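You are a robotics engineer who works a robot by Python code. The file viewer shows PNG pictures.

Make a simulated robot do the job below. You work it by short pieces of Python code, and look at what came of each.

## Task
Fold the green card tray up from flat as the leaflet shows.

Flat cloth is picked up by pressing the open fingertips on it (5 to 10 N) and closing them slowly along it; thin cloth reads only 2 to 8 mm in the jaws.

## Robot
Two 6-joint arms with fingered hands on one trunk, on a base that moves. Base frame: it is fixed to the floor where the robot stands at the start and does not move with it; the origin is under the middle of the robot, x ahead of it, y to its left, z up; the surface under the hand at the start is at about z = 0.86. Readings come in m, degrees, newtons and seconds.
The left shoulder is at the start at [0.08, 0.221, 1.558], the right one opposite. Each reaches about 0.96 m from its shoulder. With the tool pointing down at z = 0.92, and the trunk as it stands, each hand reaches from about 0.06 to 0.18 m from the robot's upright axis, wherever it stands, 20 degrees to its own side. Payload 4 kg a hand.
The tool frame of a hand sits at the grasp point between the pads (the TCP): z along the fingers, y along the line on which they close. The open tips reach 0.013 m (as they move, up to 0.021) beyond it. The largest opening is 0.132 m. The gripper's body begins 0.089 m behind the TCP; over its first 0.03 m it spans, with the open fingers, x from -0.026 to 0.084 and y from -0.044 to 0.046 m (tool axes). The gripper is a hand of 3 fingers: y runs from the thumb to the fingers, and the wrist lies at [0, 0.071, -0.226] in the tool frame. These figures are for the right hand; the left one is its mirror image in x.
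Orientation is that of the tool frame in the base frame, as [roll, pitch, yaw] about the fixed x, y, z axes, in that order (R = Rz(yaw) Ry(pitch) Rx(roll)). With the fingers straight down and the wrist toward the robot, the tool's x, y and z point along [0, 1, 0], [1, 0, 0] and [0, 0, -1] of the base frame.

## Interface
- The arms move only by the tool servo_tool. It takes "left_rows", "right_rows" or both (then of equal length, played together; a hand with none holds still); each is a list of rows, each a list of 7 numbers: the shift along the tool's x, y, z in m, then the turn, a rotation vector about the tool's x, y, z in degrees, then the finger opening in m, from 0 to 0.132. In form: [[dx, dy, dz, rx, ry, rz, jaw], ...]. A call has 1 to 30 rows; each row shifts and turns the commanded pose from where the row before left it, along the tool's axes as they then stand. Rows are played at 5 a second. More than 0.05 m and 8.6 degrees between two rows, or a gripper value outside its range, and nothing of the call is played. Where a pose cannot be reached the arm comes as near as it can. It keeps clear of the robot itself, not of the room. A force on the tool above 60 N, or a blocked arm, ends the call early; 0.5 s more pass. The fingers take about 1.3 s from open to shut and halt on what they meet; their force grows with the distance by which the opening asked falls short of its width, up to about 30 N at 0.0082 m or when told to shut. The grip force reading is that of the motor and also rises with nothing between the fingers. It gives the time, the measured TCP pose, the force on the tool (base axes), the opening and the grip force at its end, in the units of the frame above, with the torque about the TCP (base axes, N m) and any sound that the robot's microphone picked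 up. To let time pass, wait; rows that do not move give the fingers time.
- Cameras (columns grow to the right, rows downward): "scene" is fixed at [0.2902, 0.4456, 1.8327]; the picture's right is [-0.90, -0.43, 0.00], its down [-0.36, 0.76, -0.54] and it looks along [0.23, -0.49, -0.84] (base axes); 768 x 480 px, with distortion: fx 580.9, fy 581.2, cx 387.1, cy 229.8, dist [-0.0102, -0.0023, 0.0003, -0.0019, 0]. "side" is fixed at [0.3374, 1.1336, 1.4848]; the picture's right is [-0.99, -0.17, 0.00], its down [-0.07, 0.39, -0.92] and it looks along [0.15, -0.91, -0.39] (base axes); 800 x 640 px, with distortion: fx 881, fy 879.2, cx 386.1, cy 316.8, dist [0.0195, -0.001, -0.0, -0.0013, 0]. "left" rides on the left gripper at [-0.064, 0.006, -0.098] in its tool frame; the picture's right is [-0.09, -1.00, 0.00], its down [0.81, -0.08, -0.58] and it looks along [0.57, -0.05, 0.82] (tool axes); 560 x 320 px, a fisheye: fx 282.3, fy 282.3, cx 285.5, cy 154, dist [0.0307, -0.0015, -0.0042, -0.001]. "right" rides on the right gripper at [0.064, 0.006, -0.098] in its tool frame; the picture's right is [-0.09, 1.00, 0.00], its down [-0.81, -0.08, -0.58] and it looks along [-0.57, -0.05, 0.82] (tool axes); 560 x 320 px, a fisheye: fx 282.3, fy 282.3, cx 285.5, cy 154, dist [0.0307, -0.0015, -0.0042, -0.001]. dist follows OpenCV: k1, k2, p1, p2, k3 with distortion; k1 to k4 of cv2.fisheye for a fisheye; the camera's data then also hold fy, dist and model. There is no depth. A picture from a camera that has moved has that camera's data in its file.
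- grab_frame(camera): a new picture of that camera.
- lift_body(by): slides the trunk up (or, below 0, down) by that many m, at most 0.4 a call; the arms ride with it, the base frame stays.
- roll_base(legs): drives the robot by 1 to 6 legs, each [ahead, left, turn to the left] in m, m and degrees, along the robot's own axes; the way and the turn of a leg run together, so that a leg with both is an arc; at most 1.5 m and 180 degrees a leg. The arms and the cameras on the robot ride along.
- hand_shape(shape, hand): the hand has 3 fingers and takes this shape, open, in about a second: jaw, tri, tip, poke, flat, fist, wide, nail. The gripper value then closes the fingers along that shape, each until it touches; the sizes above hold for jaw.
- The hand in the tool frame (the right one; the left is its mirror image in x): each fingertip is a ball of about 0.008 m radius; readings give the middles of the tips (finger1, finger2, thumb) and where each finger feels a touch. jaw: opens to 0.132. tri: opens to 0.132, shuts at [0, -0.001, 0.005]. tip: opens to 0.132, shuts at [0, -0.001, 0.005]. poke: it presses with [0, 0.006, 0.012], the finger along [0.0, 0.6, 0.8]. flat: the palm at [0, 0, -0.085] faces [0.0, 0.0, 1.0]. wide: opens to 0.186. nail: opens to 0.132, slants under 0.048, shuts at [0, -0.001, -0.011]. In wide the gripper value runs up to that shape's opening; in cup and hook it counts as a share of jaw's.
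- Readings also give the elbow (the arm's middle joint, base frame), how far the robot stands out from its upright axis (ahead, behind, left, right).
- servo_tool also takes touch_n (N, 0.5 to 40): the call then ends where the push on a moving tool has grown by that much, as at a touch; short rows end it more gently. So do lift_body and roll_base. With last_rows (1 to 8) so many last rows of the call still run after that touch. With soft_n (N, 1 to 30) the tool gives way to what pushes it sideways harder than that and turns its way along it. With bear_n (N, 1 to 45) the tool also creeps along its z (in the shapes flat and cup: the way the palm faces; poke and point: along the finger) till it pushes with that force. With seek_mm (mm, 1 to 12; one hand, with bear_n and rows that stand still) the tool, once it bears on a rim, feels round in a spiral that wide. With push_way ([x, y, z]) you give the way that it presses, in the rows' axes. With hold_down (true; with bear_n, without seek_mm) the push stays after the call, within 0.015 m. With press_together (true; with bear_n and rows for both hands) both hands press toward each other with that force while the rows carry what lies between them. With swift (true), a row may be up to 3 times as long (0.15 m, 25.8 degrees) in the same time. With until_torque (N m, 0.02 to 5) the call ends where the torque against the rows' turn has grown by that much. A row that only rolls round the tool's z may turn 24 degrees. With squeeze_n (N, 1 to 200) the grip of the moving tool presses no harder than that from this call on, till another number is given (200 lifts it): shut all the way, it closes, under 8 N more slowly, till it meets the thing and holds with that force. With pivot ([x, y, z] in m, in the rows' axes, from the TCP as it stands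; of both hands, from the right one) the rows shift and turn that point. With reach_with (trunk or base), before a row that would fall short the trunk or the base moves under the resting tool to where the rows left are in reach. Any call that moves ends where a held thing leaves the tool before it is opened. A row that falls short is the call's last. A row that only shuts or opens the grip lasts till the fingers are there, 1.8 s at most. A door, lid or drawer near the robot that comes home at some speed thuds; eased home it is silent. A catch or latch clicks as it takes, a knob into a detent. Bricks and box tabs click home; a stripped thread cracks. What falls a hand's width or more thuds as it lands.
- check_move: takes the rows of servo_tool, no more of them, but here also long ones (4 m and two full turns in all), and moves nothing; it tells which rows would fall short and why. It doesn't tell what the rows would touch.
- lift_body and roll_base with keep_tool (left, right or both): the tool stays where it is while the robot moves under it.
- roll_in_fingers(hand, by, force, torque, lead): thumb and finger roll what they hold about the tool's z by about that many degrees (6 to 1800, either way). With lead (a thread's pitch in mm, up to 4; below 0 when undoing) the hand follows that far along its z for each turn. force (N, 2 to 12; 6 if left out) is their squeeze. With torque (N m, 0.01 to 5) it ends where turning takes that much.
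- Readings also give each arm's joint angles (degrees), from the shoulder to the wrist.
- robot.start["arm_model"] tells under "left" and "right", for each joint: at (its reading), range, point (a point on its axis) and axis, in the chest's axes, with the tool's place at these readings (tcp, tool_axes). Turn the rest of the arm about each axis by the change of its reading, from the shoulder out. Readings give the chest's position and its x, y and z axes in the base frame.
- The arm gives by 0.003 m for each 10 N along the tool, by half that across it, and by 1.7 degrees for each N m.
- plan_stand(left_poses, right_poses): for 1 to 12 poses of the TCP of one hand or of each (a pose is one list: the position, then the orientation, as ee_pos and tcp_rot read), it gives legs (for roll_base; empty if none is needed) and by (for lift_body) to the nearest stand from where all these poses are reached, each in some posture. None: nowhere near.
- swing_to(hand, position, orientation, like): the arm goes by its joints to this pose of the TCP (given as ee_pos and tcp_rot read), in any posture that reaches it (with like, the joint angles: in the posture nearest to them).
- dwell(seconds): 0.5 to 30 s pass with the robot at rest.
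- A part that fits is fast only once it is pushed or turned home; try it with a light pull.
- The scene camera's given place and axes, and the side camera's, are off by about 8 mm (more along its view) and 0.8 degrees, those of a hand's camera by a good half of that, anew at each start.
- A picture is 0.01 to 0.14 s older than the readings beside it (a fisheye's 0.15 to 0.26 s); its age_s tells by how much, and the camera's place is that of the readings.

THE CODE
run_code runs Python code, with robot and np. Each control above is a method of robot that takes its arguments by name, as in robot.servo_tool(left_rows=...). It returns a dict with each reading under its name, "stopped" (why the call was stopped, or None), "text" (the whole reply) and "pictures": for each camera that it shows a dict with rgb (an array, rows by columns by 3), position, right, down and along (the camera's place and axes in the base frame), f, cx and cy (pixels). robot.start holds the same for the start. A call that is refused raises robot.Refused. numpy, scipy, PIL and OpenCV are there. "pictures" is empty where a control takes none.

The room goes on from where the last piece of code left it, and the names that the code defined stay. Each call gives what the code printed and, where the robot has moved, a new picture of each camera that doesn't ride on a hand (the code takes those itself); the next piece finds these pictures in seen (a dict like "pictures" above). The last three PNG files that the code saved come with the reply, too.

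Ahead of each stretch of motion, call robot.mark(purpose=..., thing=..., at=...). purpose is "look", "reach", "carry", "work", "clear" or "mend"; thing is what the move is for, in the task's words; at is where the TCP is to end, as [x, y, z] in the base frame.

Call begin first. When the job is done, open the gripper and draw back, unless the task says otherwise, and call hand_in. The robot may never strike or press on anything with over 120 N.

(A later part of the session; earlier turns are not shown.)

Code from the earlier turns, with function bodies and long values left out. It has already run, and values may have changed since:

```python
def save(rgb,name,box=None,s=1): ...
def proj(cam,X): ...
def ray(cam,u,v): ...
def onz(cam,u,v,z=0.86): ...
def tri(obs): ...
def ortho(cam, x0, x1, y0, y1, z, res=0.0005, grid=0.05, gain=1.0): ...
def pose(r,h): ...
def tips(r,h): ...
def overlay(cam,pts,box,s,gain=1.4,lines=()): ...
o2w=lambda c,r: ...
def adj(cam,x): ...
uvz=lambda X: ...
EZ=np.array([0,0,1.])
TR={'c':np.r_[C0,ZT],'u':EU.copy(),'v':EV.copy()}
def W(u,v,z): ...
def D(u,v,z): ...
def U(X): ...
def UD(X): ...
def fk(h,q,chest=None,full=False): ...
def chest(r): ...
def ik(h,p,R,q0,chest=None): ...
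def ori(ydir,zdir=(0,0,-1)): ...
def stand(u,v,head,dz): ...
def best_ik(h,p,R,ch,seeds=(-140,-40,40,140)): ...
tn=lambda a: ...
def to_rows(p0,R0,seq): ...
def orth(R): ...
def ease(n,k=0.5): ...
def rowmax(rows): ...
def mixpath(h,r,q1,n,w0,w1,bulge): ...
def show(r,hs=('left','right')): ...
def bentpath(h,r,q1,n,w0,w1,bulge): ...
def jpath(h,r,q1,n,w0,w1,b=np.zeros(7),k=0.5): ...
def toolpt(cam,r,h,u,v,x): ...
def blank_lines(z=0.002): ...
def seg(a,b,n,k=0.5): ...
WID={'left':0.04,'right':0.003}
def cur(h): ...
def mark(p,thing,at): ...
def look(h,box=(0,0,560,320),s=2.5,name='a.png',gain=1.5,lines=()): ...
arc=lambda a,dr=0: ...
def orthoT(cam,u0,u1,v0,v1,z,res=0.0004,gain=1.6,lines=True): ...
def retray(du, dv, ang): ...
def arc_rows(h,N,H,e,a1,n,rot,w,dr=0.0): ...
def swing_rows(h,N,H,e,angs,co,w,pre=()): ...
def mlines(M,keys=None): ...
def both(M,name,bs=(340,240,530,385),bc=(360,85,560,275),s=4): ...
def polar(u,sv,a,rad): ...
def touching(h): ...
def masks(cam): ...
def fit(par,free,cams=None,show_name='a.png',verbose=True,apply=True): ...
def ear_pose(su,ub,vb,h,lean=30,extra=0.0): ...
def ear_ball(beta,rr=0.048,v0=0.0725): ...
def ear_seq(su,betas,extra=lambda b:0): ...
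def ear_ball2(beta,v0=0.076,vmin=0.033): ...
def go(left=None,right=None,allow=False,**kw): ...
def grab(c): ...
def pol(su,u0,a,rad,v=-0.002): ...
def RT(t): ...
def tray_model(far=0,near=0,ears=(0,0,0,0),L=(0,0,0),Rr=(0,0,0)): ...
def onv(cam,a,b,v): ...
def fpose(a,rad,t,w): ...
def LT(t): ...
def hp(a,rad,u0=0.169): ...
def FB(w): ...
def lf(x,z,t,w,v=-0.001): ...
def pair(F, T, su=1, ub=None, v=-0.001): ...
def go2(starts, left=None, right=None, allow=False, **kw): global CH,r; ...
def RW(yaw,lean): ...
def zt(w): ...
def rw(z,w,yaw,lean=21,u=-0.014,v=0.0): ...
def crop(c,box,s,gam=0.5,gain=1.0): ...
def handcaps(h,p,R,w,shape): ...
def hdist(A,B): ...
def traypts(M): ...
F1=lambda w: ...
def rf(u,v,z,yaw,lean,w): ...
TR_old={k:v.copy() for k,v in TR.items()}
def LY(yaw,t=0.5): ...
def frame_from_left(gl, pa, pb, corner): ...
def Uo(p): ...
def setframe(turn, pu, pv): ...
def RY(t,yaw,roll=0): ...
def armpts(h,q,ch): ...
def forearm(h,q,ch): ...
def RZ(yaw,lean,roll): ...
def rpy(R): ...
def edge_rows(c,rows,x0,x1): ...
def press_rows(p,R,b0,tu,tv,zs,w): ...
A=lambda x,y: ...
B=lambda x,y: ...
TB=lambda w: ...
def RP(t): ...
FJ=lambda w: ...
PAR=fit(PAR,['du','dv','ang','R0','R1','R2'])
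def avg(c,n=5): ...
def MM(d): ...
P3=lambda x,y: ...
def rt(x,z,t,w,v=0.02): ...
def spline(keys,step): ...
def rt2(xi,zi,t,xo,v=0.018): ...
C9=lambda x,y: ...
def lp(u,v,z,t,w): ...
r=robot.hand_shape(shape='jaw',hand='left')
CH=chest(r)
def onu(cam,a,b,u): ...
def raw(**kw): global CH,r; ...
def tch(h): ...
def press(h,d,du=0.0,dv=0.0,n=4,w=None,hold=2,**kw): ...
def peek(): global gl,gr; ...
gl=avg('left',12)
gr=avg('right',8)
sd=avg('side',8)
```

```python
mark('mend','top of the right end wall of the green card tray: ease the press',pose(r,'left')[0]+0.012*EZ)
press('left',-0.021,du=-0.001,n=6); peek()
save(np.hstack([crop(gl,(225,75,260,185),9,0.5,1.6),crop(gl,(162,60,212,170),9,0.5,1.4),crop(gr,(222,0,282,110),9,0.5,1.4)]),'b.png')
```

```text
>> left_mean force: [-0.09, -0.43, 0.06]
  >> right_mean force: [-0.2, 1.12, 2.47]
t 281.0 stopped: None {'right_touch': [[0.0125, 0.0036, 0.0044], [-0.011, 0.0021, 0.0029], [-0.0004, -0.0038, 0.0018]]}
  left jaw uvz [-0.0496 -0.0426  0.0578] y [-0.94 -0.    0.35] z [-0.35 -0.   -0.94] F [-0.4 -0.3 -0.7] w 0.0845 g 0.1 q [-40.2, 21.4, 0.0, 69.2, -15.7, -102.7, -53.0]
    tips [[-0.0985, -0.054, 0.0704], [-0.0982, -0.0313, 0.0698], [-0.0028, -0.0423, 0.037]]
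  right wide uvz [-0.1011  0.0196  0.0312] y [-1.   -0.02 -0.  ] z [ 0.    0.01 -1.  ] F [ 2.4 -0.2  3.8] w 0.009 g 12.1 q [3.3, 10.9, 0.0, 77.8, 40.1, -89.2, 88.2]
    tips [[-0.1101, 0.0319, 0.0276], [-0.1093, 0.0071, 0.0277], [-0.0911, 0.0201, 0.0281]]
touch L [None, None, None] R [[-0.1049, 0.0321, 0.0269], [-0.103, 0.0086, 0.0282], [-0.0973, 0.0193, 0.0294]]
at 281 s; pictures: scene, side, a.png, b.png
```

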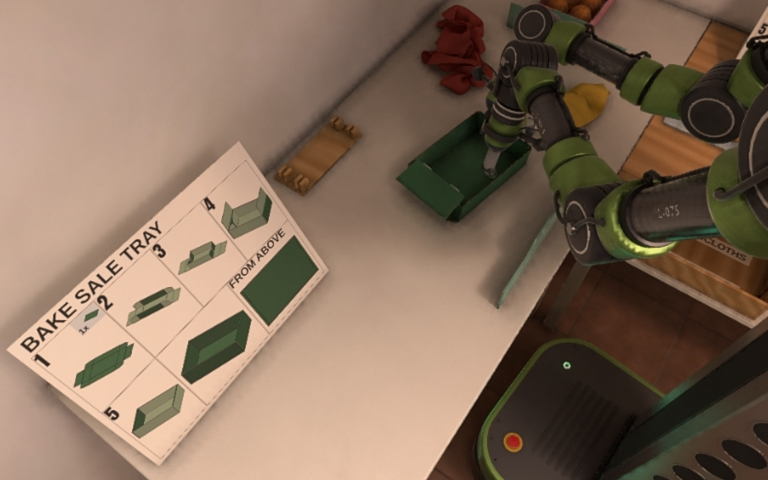

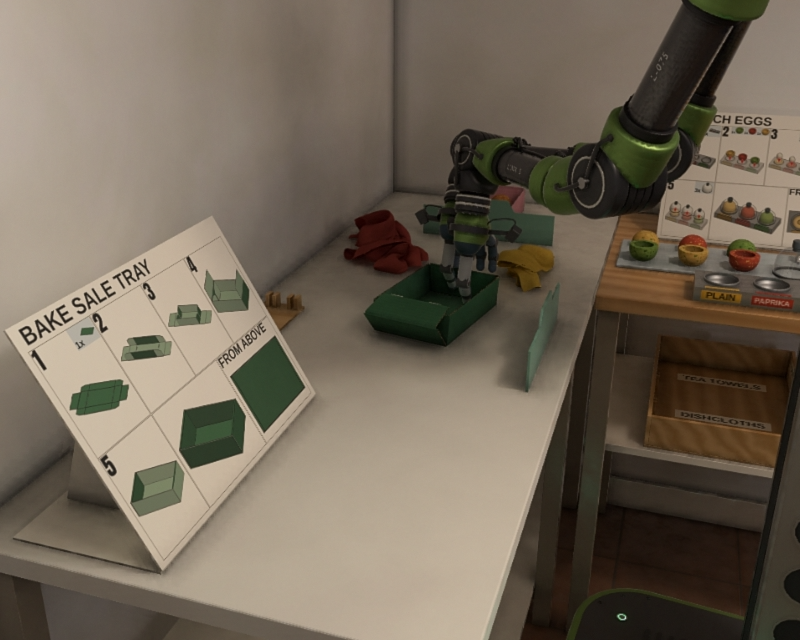

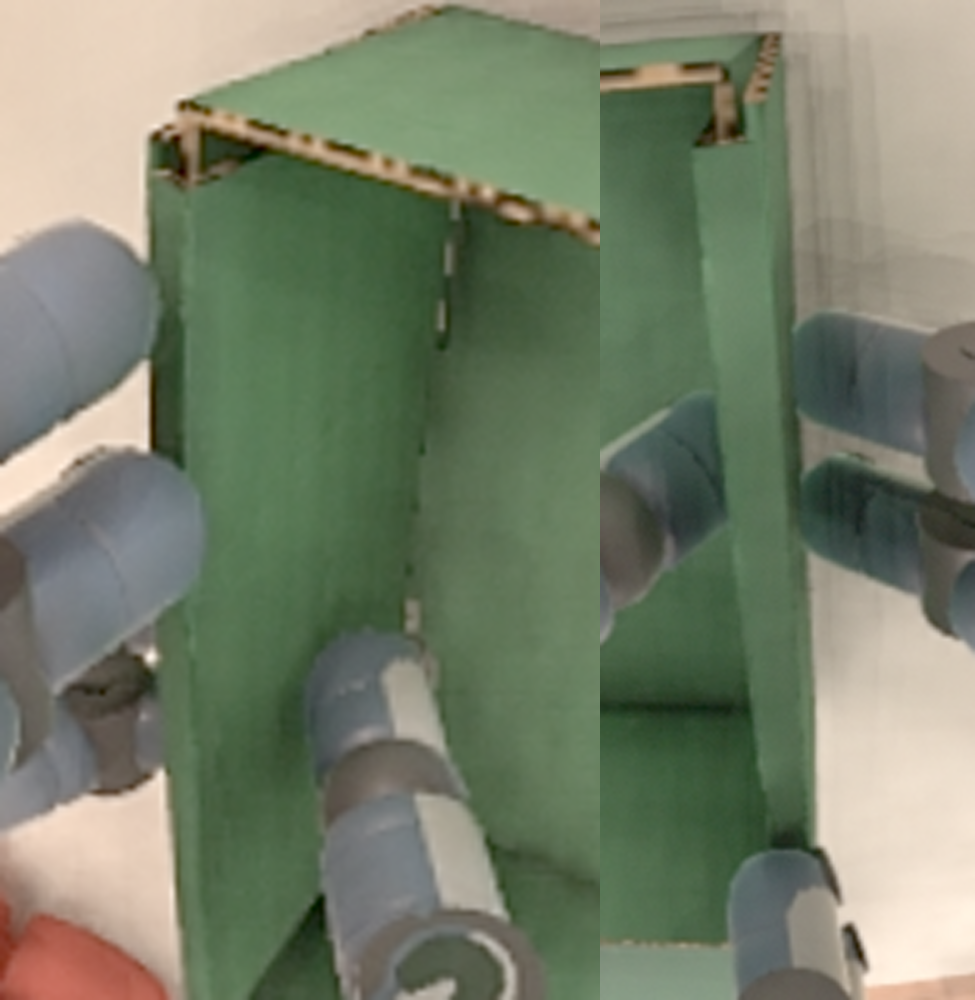

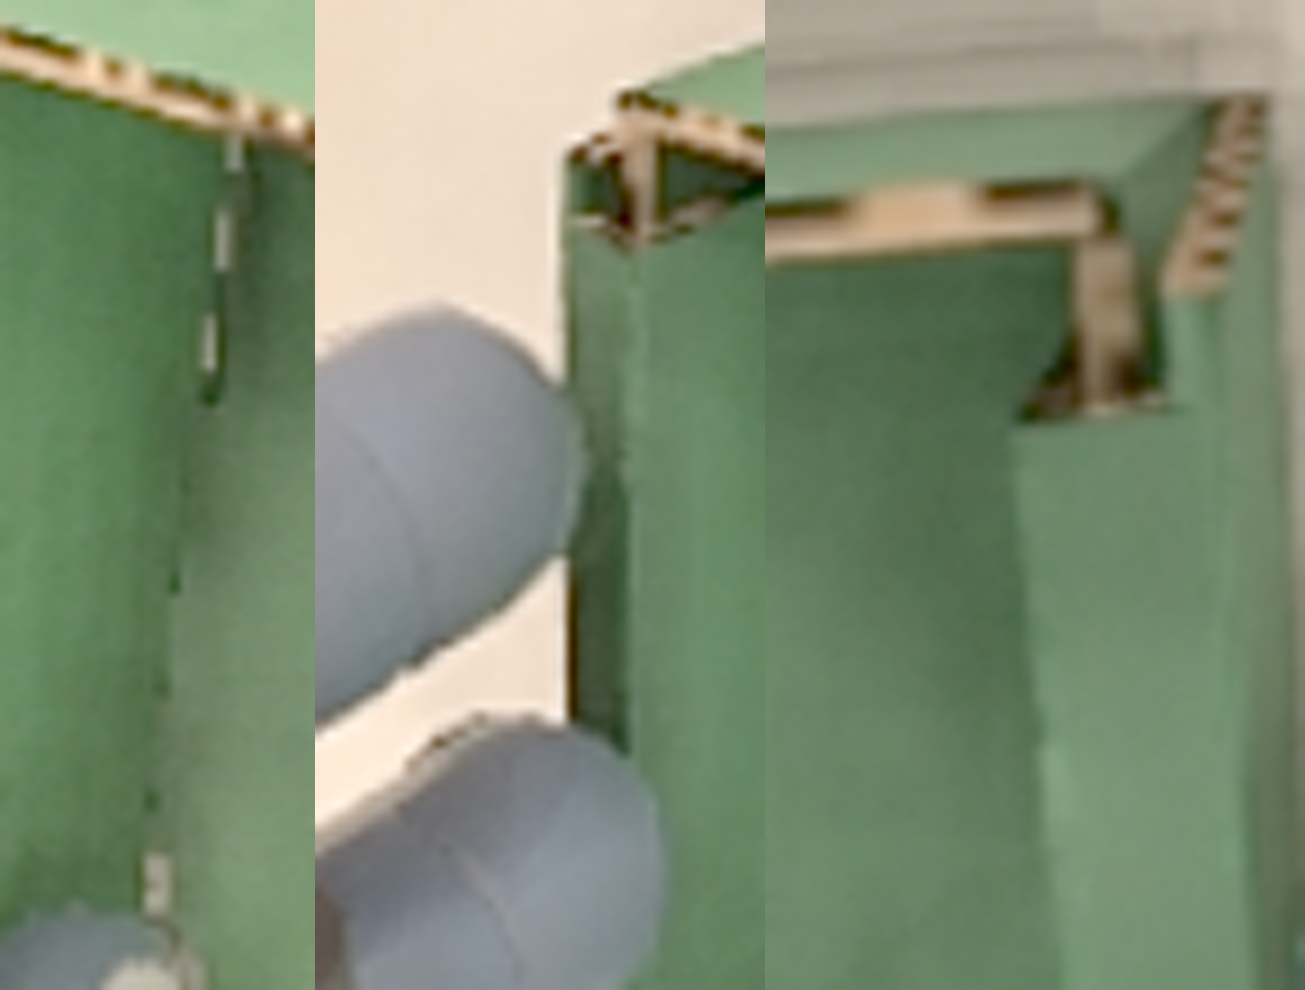

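```python
def tool_pt(cam,h,a,b,x):
    p,R=pose(r,h); o=R.T@(np.array(cam['position'])-p); d=R.T@ray(cam,a,b); return (o+d*(x-o[0])/d[0]).round(4)
print('nail shut thumb',[tool_pt(gl,'left',*P3(*q),x) for q,x in(((1065,585),0),((1365,665),-0.009))])
print('nail shut finger',[tool_pt(gl,'left',*P3(*q),x) for q,x in(((790,425),-0.012),((610,368),-0.021),((340,490),-0.021))])
print('nail .05 thumb',[tool_pt(gl,'left',*P3(*q),x) for q,x in(((1100,515),0),((1220,605),0),((1478,712),-0.009))])
print('wide shut finger',[tool_pt(gr,'right',*P3(*q),x) for q,x in(((885,352),0.012),((1033,335),0.021),((1247,475),0.021))])
print('wide shut thumb',[tool_pt(gr,'right',*P3(*q),x) for q,x in(((660,520),0),((405,612),0.009))])
print('wide .03 thumb',[tool_pt(gr,'right',*P3(*q),x) for q,x in(((672,435),0),((575,520),0),((345,630),0.009))])
sd=avg('side',4); sc=avg('scene',4)
PAR.update(L0=62,L1=45,L2=60,R0=90,R1=76,R2=104,e2=90,e3=90,e0=87,e1=87,ang=-4.5,dv=0.008)
TRs={k:v.copy() for k,v in TR.items()}
PAR=fit(PAR,['du','dv','ang','L0','L1','L2'])
print('turn',np.degrees(np.arctan2(TR['u']@TR_old['v'],TR['u']@TR_old['u']))); show(r)
save(crop(gl,(0,0,560,320),3,0.6,1.3),'b.png')
```

```text
nail shut thumb [array([ 0.    , -0.0265, -0.0286]), array([-0.009, -0.054, -0.049])]
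nail shut finger [array([-0.012 ,  0.0069, -0.0177]), array([-0.021 ,  0.026 , -0.0233]), array([-0.021 ,  0.0454, -0.0473])]
nail .05 thumb [array([ 0.    , -0.0341, -0.0146]), array([ 0.    , -0.0461, -0.0309]), array([-0.009 , -0.0663, -0.0562])]
wide shut finger [array([ 0.012 ,  0.0081, -0.0045]), array([ 0.021 ,  0.0242, -0.0203]), array([ 0.021 ,  0.0377, -0.0476])]
wide shut thumb [array([ 0.    , -0.0212, -0.0203]), array([ 0.009 , -0.043 , -0.0445])]
wide .03 thumb [array([ 0.    , -0.0232, -0.0008]), array([-0.    , -0.033 , -0.0191]), array([ 0.009 , -0.0497, -0.0471])]
{'du': 0.0079, 'dv': 0.0121, 'ang': 7.9, 'L0': 53.8, 'L1': 73.4, 'L2': 52.3}
turn 14.032059737798798
t 281.0 stopped: None {'right_touch': [[0.0125, 0.0036, 0.0044], [-0.011, 0.0021, 0.0029], [-0.0004, -0.0038, 0.0018]]}
  left jaw uvz [-0.0644 -0.0463  0.0578] y [-0.93  0.13  0.35] z [-0.34  0.05 -0.94] F [-0.4 -0.2 -0.7] w 0.0845 g 0.1 q [-40.2, 21.4, 0.0, 69.2, -15.7, -102.7, -53.0]
    tips [[-0.1144, -0.0508, 0.0704], [-0.111, -0.0284, 0.0698], [-0.0181, -0.0524, 0.037]]
  right wide uvz [-0.1069  0.0224  0.0312] y [-0.99  0.12 -0.  ] z [ 0.  0. -1.] F [ 2.4 -0.5  3.8] w 0.009 g 12.1 q [3.3, 10.9, 0.0, 77.8, 40.1, -89.2, 88.2]
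    tips [[-0.1142, 0.0358, 0.0276], [-0.1167, 0.0111, 0.0277], [-0.097, 0.0216, 0.0281]]
at 281 s; pictures: a.png, b.png
```

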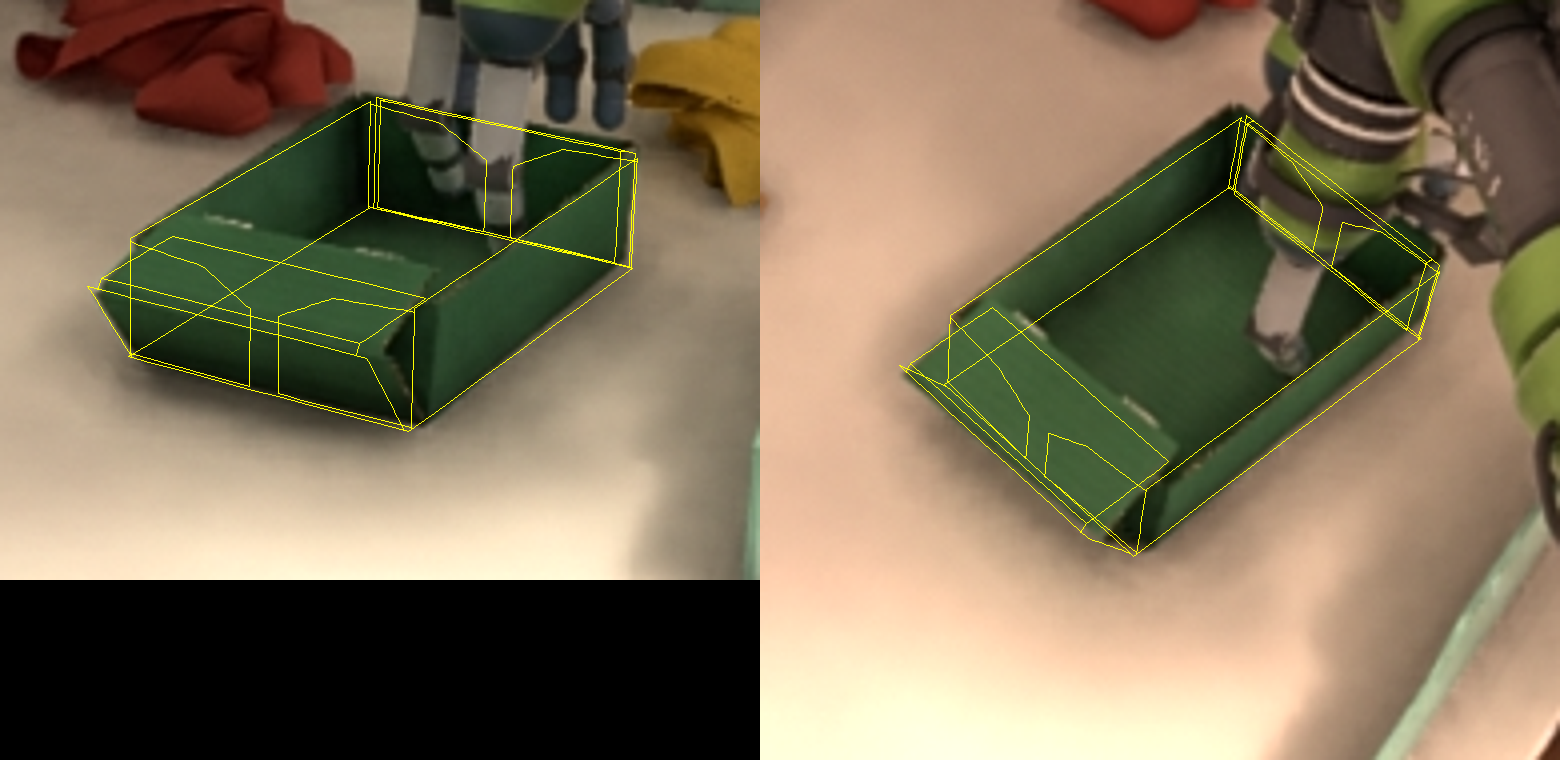

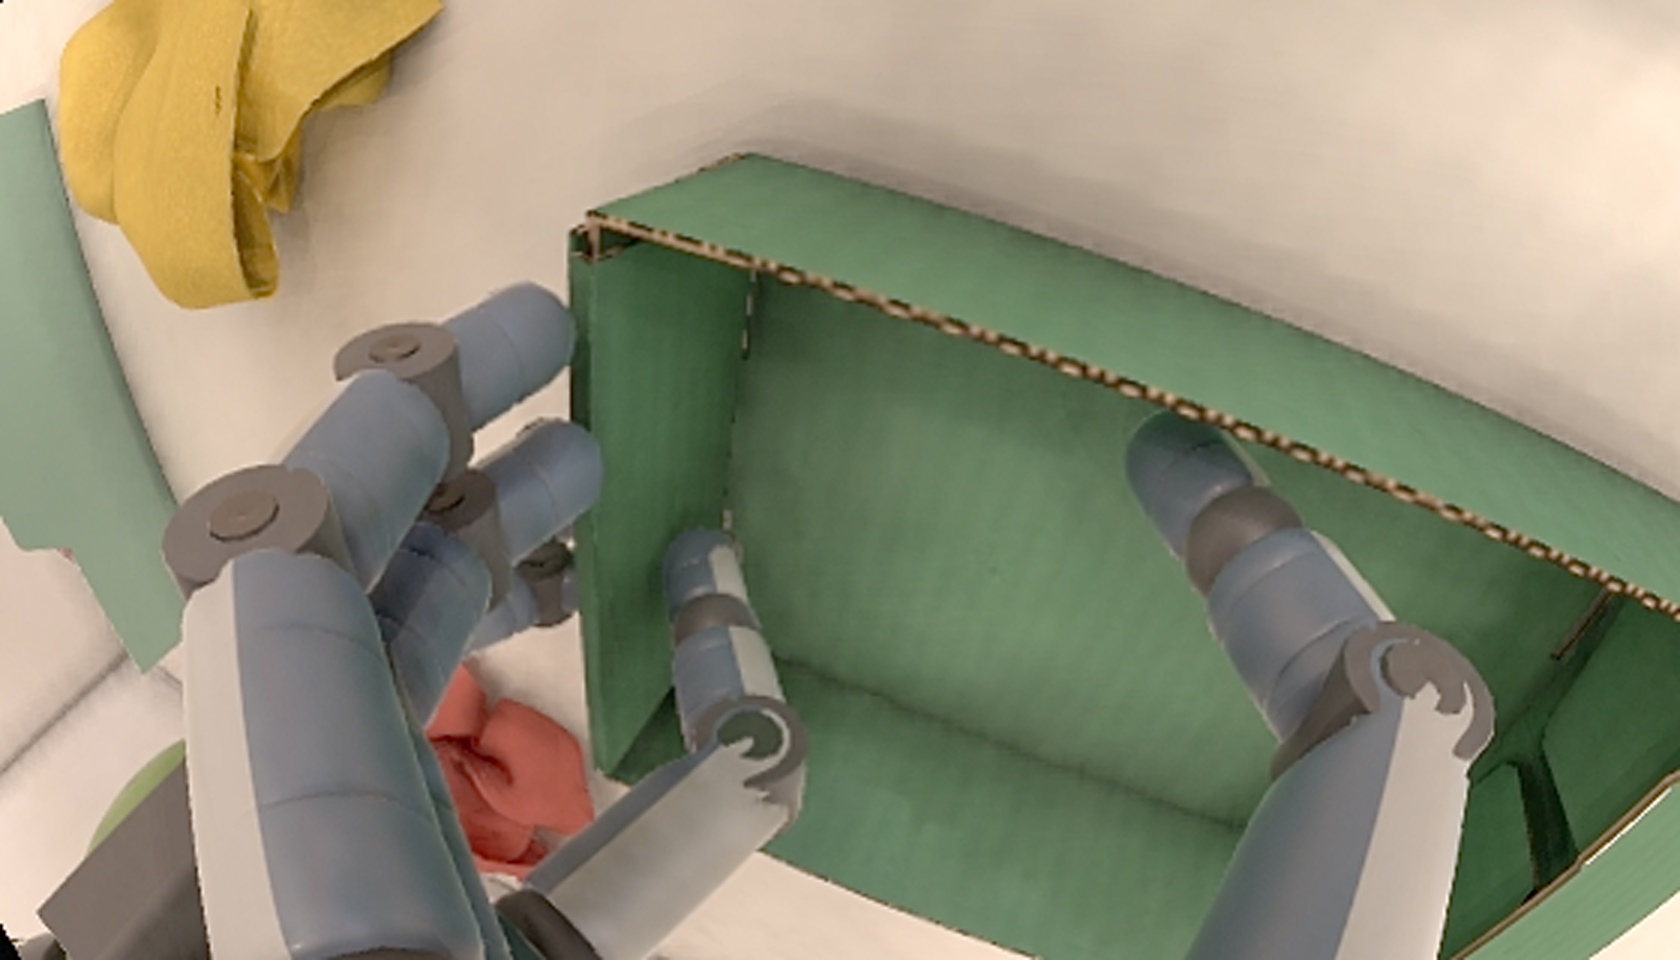

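```python
TR.update({k:v.copy() for k,v in TRs.items()})
c_=W(-0.1,0.019,0); retray(0,0,4.5); TR['c']=TR['c']+(c_-W(-0.1,0.019,0))
save(crop(gr,(0,0,560,320),3,0.6,1.3),'b.png')
for nm,z,pts in (('near top',0.0585,[(597,217),(900,318),(1300,452),(1650,603)]),('far top',0.0585,[(612,778),(770,856),(1020,957)]),('inner edge',0.0605,[(593,265),(590,400),(597,600)]),('outer edge',0.0595,[(570,262),(571,400),(580,600)]),('near base',0,[(750,153),(1100,254),(1600,459)])):
    print(nm,[U(onz(gl,*P3(*q),0.86+z)).round(4).tolist() for q in pts])
show(r)
PAR.update(L0=62,L1=45,L2=60,ang=0,dv=0,du=0)
_=fit(PAR,['L0','L2'],apply=False)
```

```text
near top [[-0.096, -0.068, 0.0585], [-0.05, -0.0665, 0.0585], [0.0027, -0.0674, 0.0585], [0.0638, -0.0669, 0.0585]]
far top [[-0.0969, 0.0763, 0.0585], [-0.0527, 0.0779, 0.0585], [0.0128, 0.0799, 0.0585]]
inner edge [[-0.0951, -0.0615, 0.0605], [-0.0956, -0.0381, 0.0605], [-0.0957, 0.0076, 0.0605]]
outer edge [[-0.1, -0.0603, 0.0595], [-0.1002, -0.0358, 0.0595], [-0.1006, 0.0113, 0.0595]]
near base [[-0.1006, -0.0633, 0.0], [-0.0287, -0.0633, 0.0], [0.0839, -0.0633, 0.0]]
t 281.0 stopped: None {'right_touch': [[0.0125, 0.0036, 0.0044], [-0.011, 0.0021, 0.0029], [-0.0004, -0.0038, 0.0018]]}
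  left jaw uvz [-0.0546 -0.0464  0.0578] y [-0.94  0.07  0.35] z [-0.34  0.03 -0.94] F [-0.4 -0.3 -0.7] w 0.0845 g 0.1 q [-40.2, 21.4, 0.0, 69.2, -15.7, -102.7, -53.0]
    tips [[-0.1042, -0.0539, 0.0704], [-0.1021, -0.0313, 0.0698], [-0.0079, -0.0498, 0.037]]
  right wide uvz [-0.1011  0.0197  0.0312] y [-1.    0.06 -0.  ] z [ 0.    0.01 -1.  ] F [ 2.4 -0.4  3.8] w 0.009 g 12.1 q [3.3, 10.9, 0.0, 77.8, 40.1, -89.2, 88.2]
    tips [[-0.1091, 0.0326, 0.0276], [-0.1102, 0.0078, 0.0277], [-0.0911, 0.0194, 0.0281]]
{'L0': 47.5, 'L2': 49.8}
at 281 s; pictures: b.png, a.png
```

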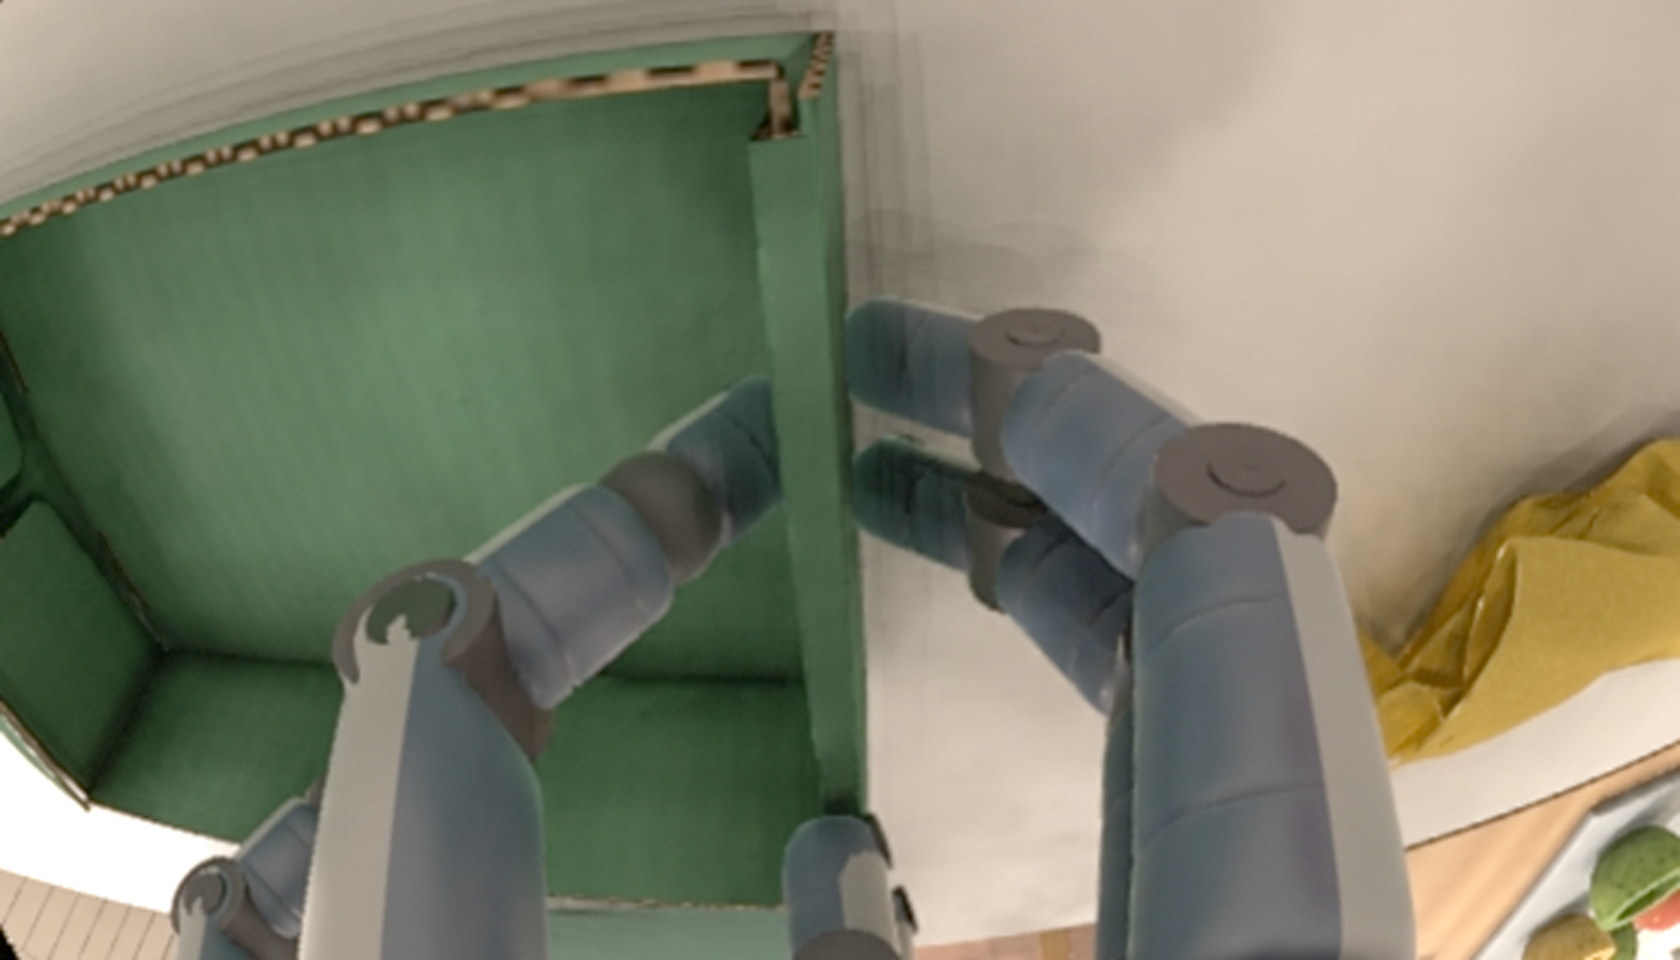

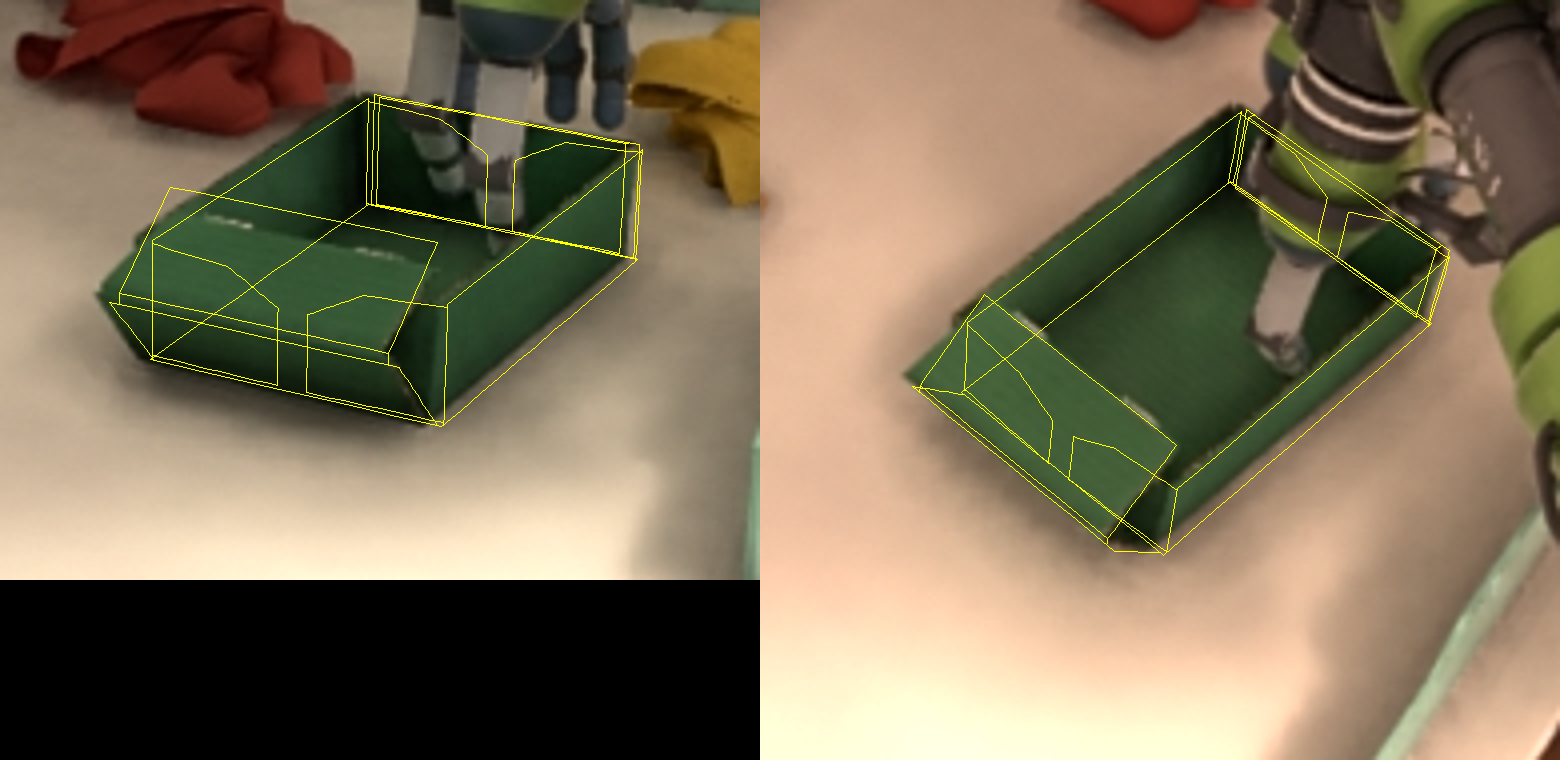

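```python
retray(0,0.004,0)
for nm,z,pts in (('inner edge',0.0607,[(750,142),(775,380),(820,790)]),('outer edge',0.0595,[(823,140),(840,400),(857,780)]),('base',0,[(833,35),(846,280),(866,680)]),('far top',0.0585,[(770,70),(400,112),(0,225)]),('near top',0.0585,[(780,910),(550,903),(90,803)])):
    print(nm,[U(onz(gr,*P3(*q),0.86+z)).round(4).tolist() for q in pts])
qR=r['right_joint angles']; pR,RR=pose(r,'right')
HR=np.vstack([handcaps('right',pR,RR,0.004,'wide'),forearm('right',qR,CH)])
for t,w in((28,0.08),(30,0.08)):
    P=lp(-0.0985,-0.044,0.0645,t,w); q,e=best_ik('left',*P[:2],CH)
    H=np.vstack([handcaps('left',*P,'jaw'),forearm('left',q,CH)])
    print(t,w,hdist(H,HR),'thumb',U(P[0]+P[1]@np.array([0,-w/2-0.0085,0.004])))
show(r)
```

```text
inner edge [[-0.0971, 0.0618, 0.0607], [-0.0973, 0.0385, 0.0607], [-0.0971, -0.0311, 0.0607]]
outer edge [[-0.1032, 0.0613, 0.0595], [-0.1035, 0.0353, 0.0595], [-0.1027, -0.0303, 0.0595]]
base [[-0.1026, 0.064, 0.0], [-0.1028, 0.0235, 0.0], [-0.1029, -0.0767, 0.0]]
far top [[-0.099, 0.0676, 0.0585], [-0.0641, 0.068, 0.0585], [0.0027, 0.0678, 0.0585]]
near top [[-0.0858, -0.0786, 0.0585], [-0.0373, -0.0814, 0.0585], [0.102, -0.0751, 0.0585]]
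28 0.08 (0.0118, np.int64(2), np.int64(9)) thumb [-0.0128 -0.044   0.0201]
30 0.08 (0.0128, np.int64(2), np.int64(9)) thumb [-0.0144 -0.044   0.0171]
t 281.0 stopped: None {'right_touch': [[0.0125, 0.0036, 0.0044], [-0.011, 0.0021, 0.0029], [-0.0004, -0.0038, 0.0018]]}
  left jaw uvz [-0.0546 -0.0504  0.0578] y [-0.94  0.07  0.35] z [-0.34  0.03 -0.94] F [-0.4 -0.3 -0.7] w 0.0845 g 0.1 q [-40.2, 21.4, 0.0, 69.2, -15.7, -102.7, -53.0]
    tips [[-0.1042, -0.0579, 0.0704], [-0.1021, -0.0353, 0.0698], [-0.0079, -0.0538, 0.037]]
  right wide uvz [-0.1011  0.0157  0.0312] y [-1.    0.06 -0.  ] z [ 0.    0.01 -1.  ] F [ 2.4 -0.4  3.8] w 0.009 g 12.1 q [3.3, 10.9, 0.0, 77.8, 40.1, -89.2, 88.2]
    tips [[-0.1091, 0.0286, 0.0276], [-0.1102, 0.0038, 0.0277], [-0.0911, 0.0154, 0.0281]]
at 281 s; pictures: none, as the robot has not moved
```

```python
c0=cur('left'); A_p=lp(-0.0995,-0.043,0.0705,30,0.078)
S=seg(c0,A_p,5,0.3); S=[(p+0.002*np.sin(np.pi*(i+1)/5)*EZ,R,w) for i,(p,R,w) in enumerate(S)]
for i in range(1,8): S.append(lp(-0.0995+0.001*i/7,-0.043,0.0705-0.014*i/7,30,0.078))
S+=[S[-1]]*2
pR,RR=pose(r,'right'); SR=[(pR-0.004*EZ*np.clip((i-5)/6,0,1),RR,0.0) for i in range(len(S))]
mark('work','top of the right end wall of the green card tray: press down',S[-1][0])
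raw(left_rows=to_rows(*c0[:2],S),right_rows=to_rows(pR,RR,SR)); WID['left']=0.078
def peek():
    global gl,gr
    show(r); print('touch L',tch('left'),'R',tch('right'))
    gl=avg('left',8); gr=avg('right',5)
    save(np.hstack([crop(gl,(140,30,340,280),4,0.55,1.4),crop(gr,(220,0,340,320),3.125,0.55,1.4)]),'a.png')
peek()
```

```text
>> left_mean force: [-0.65, 0.96, 14.27]
  >> right_mean force: [-0.84, -0.67, 7.59]
t 284.4 stopped: None {'left_touch': [[-0.0118, 0.0452, 0.0088], [0.0109, 0.0445, 0.0083], None], 'right_touch': [[0.0122, 0.0045, 0.0025], [-0.0108, 0.0027, 0.0041], [-0.0001, -0.0029, 0.0018]]}
  left jaw uvz [-0.0557 -0.0418  0.0438] y [-0.85 -0.    0.52] z [-0.52  0.01 -0.85] F [-0.7 -1.2 15.8] w 0.0804 g 0.1 q [-35.5, 19.1, 0.0, 68.8, -7.6, -91.9, -60.3]
    tips [[-0.1002, -0.0537, 0.0647], [-0.1012, -0.0305, 0.0649], [-0.017, -0.0417, 0.0157]]
  right wide uvz [-0.0998  0.0166  0.0302] y [-1.    0.06 -0.  ] z [ 0.    0.01 -1.  ] F [-0.  -0.4  6.9] w 0.0098 g 12.1 q [3.3, 11.2, 0.0, 76.9, 40.1, -88.8, 87.9]
    tips [[-0.1094, 0.0294, 0.0282], [-0.1086, 0.0051, 0.0262], [-0.09, 0.0154, 0.0287]]
touch L [[-0.0989, -0.0536, 0.0598], [-0.098, -0.0309, 0.06], None] R [[-0.1035, 0.0291, 0.0278], [-0.1031, 0.006, 0.026], [-0.0969, 0.0164, 0.0284]]
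at 284 s; pictures: scene, side, a.png
```

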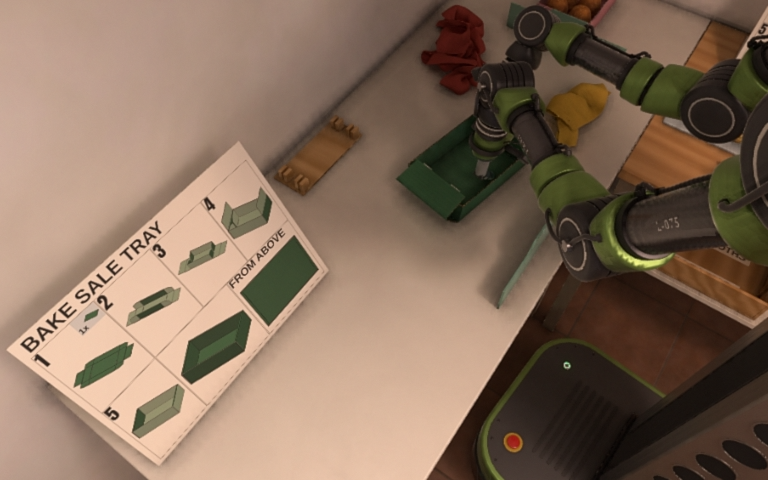

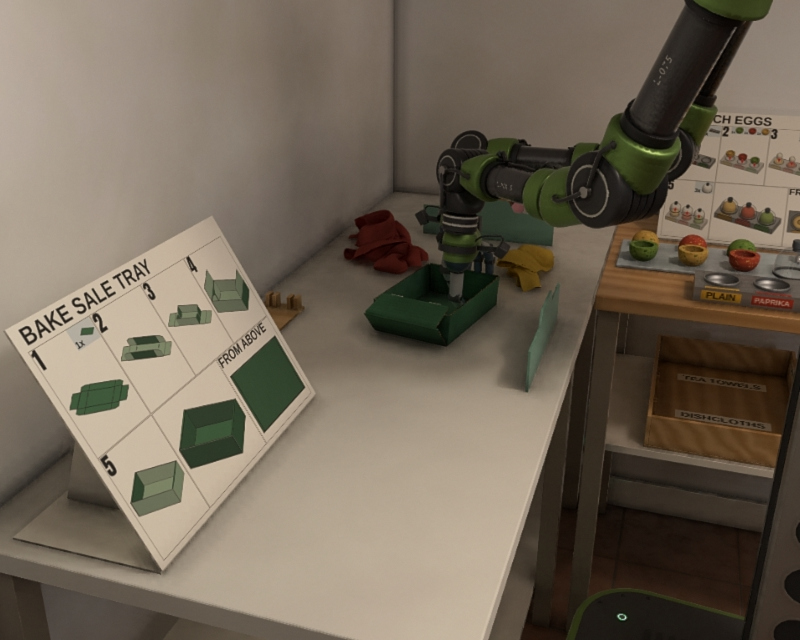

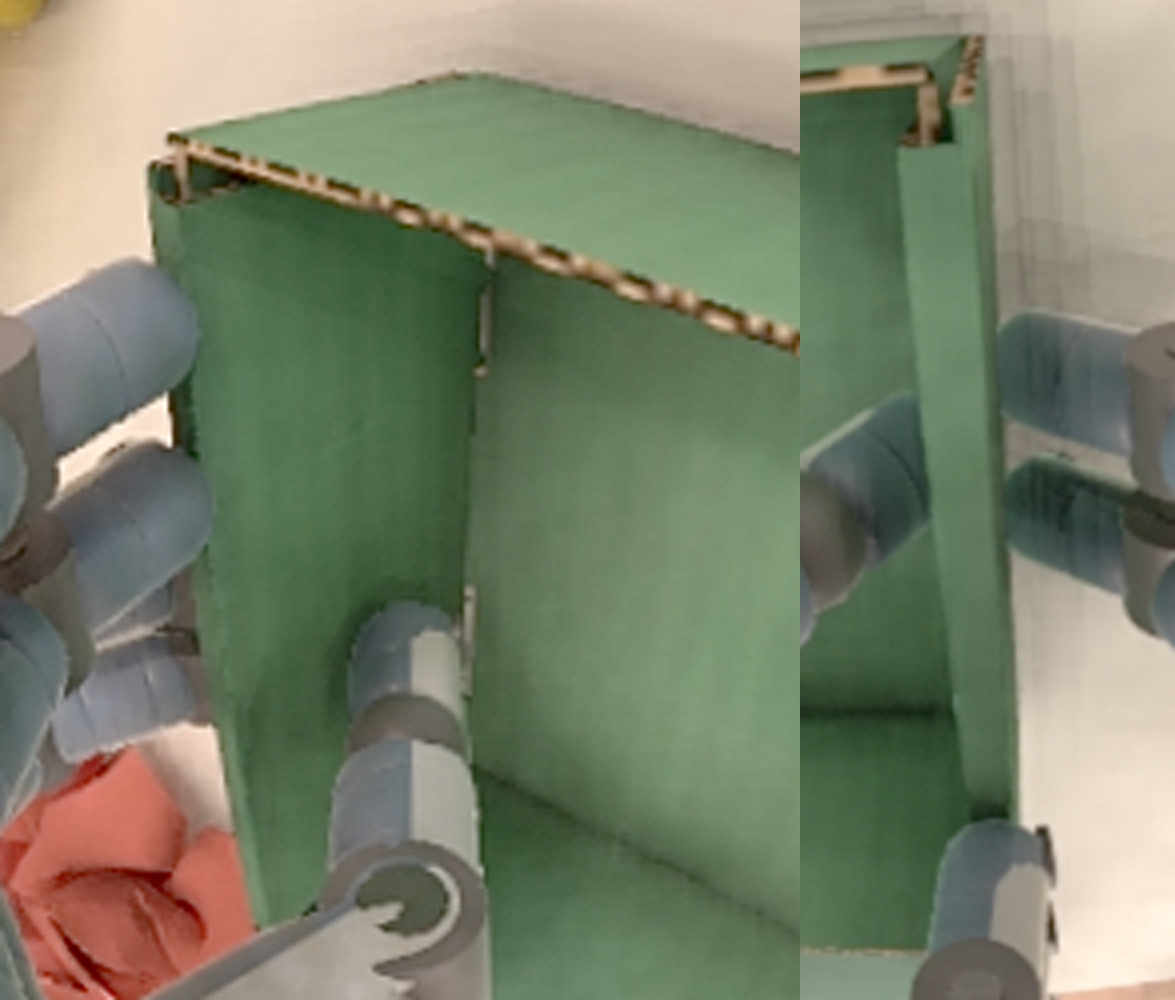

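```python
def press2(dl,dul,dr=0.0,dur=0.0,n=5,hold=2,wl=None,wr=None,**kw):
    a={}
    for h,d,du,w in(('left',dl,dul,wl),('right',dr,dur,wr)):
        p,R=pose(r,h); st=R.T@((-d*EZ+du*TR['u'])/n); w=WID[h] if w is None else w; WID[h]=w
        a[h+'_rows']=[[*map(float,st),0,0,0,float(w)]]*n+[[0,0,0,0,0,0,float(w)]]*hold
    raw(**a,**kw)
WID['right']=0.0
press2(0.009,0.0025,0.002); peek()
```

```text
>> left_mean force: [-1.54, 4.35, 23.68]
  >> right_mean force: [-1.06, -2.98, 9.69]
  >> heard: click, click
t 286.5 stopped: None {'left_touch': [[-0.0118, 0.0523, 0.0077], [0.011, 0.0519, 0.0077], [-0.0047, -0.046, 0.0142]], 'right_touch': [[0.0124, 0.0035, 0.003], [-0.0115, 0.003, 0.0046], [-0.0006, -0.003, 0.0022]], 'heard': 'click, click'}
  left jaw uvz [-0.0539 -0.0406  0.0389] y [-0.85 -0.01  0.53] z [-0.53  0.01 -0.85] F [ 3.5 -2.6 22.8] w 0.0771 g 1.7 q [-34.8, 19.0, 0.0, 67.9, -7.2, -90.2, -61.2]
    tips [[-0.1017, -0.0529, 0.0647], [-0.1014, -0.0292, 0.0638], [-0.0201, -0.0395, 0.0136]]
  right wide uvz [-0.1004  0.0165  0.0297] y [-1.    0.06 -0.  ] z [ 0.    0.01 -1.  ] F [-3.1  0.3  8.9] w 0.0091 g 11.5 q [3.3, 11.4, 0.0, 76.5, 40.0, -88.5, 87.6]
    tips [[-0.1078, 0.0292, 0.0263], [-0.1092, 0.0051, 0.0257], [-0.0907, 0.0154, 0.0282]]
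touch L [[-0.1022, -0.0529, 0.0601], [-0.102, -0.0301, 0.0602], [-0.0225, -0.0447, 0.0023]] R [[-0.1032, 0.0292, 0.0268], [-0.1041, 0.0053, 0.025], [-0.0975, 0.0158, 0.0275]]
at 286 s; pictures: scene, side, a.png
```

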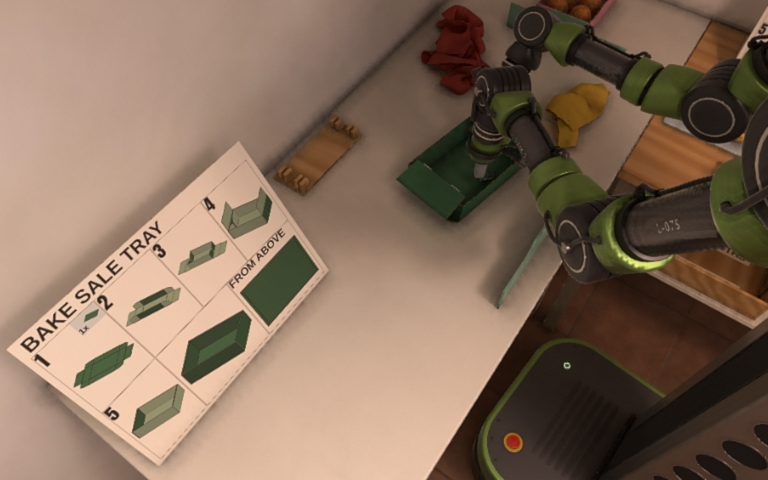

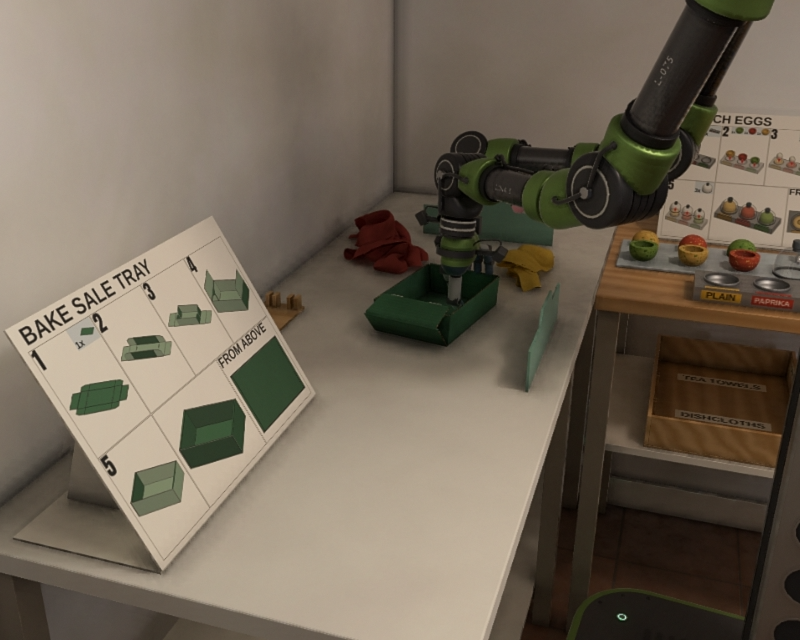

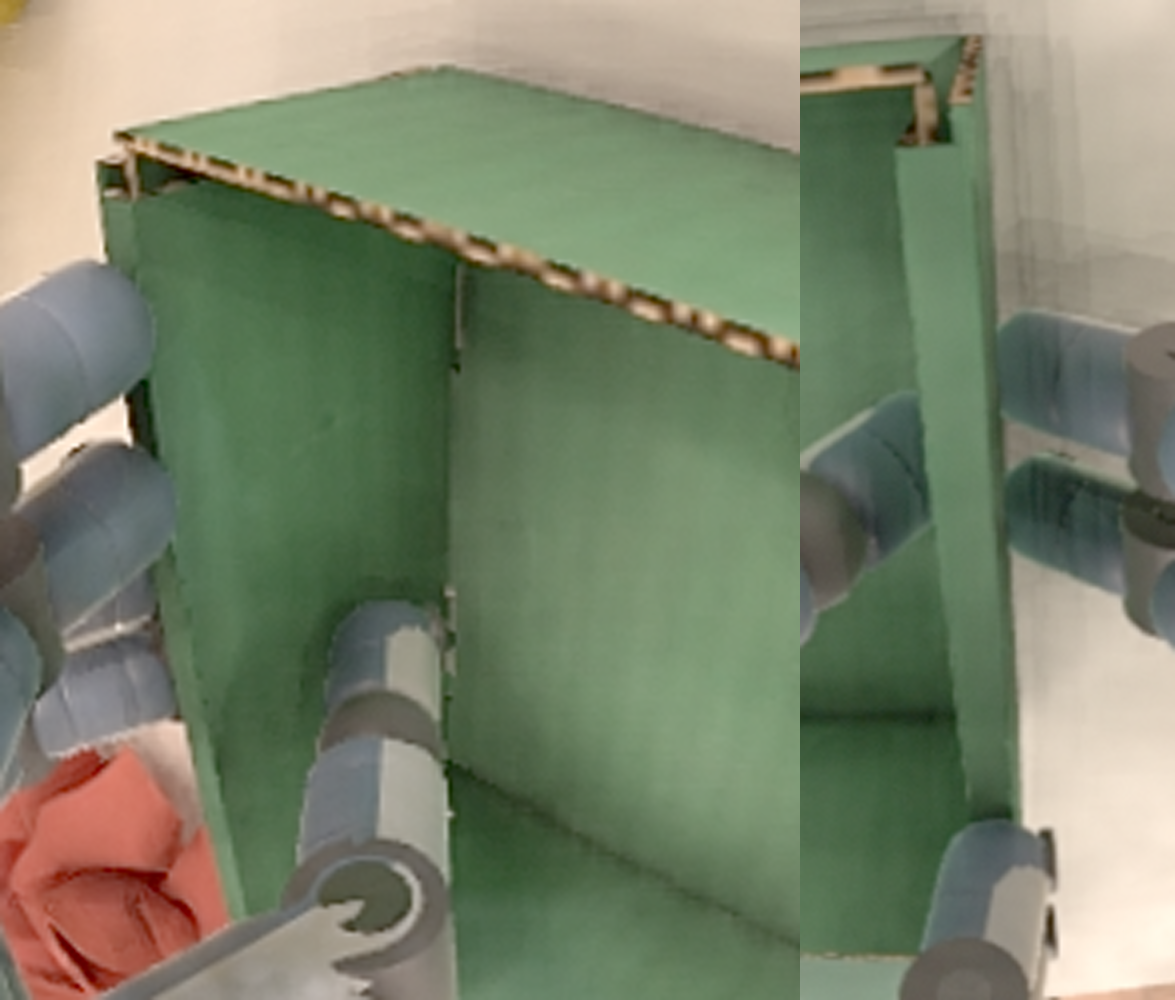

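```python
pL,RL=pose(r,'left')
mark('clear','top of the right end wall of the green card tray',pL+0.05*EZ)
st=lambda d,du:[*map(float,RL.T@(d*EZ+du*TR['u'])),0,0,0]
rows=[st(0.004,-0.001)+[0.078],st(0.006,-0.001)+[0.078],st(0.008,-0.001)+[0.078],st(0.01,0)+[0.078],st(0.012,0.003)+[0.074],st(0.012,0.006)+[0.068],st(0.009,0.006)+[0.062]]
raw(left_rows=rows); WID['left']=0.062; peek()
save(np.hstack([crop(gr,(222,0,292,110),9,0.5,1.4)]),'b.png')
```

```text
t 288.7 stopped: None {'right_touch': [[0.0117, 0.0041, 0.0034], [-0.011, 0.0022, 0.004], [0.0001, -0.0032, 0.0017]]}
  left jaw uvz [-0.0427 -0.0439  0.0902] y [-0.87 -0.    0.5 ] z [-0.5   0.   -0.87] F [-0.4  1.5  0. ] w 0.0614 g 0.1 q [-34.8, 17.8, 0.0, 78.8, -8.9, -101.1, -62.5]
    tips [[-0.0784, -0.0552, 0.1045], [-0.0799, -0.0319, 0.1049], [-0.0099, -0.0431, 0.0663]]
  right wide uvz [-0.1003  0.0169  0.0293] y [-1.    0.06 -0.  ] z [ 0.    0.01 -1.  ] F [-1.2 -1.7 10.2] w 0.0091 g 12.2 q [3.2, 11.2, 0.0, 76.9, 40.1, -88.7, 87.8]
    tips [[-0.1076, 0.0296, 0.0259], [-0.1091, 0.0054, 0.0253], [-0.0906, 0.0157, 0.0278]]
touch L [None, None, None] R [[-0.1037, 0.0289, 0.026], [-0.1031, 0.0061, 0.0252], [-0.0971, 0.0168, 0.0276]]
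at 289 s; pictures: scene, side, a.png, b.png
```

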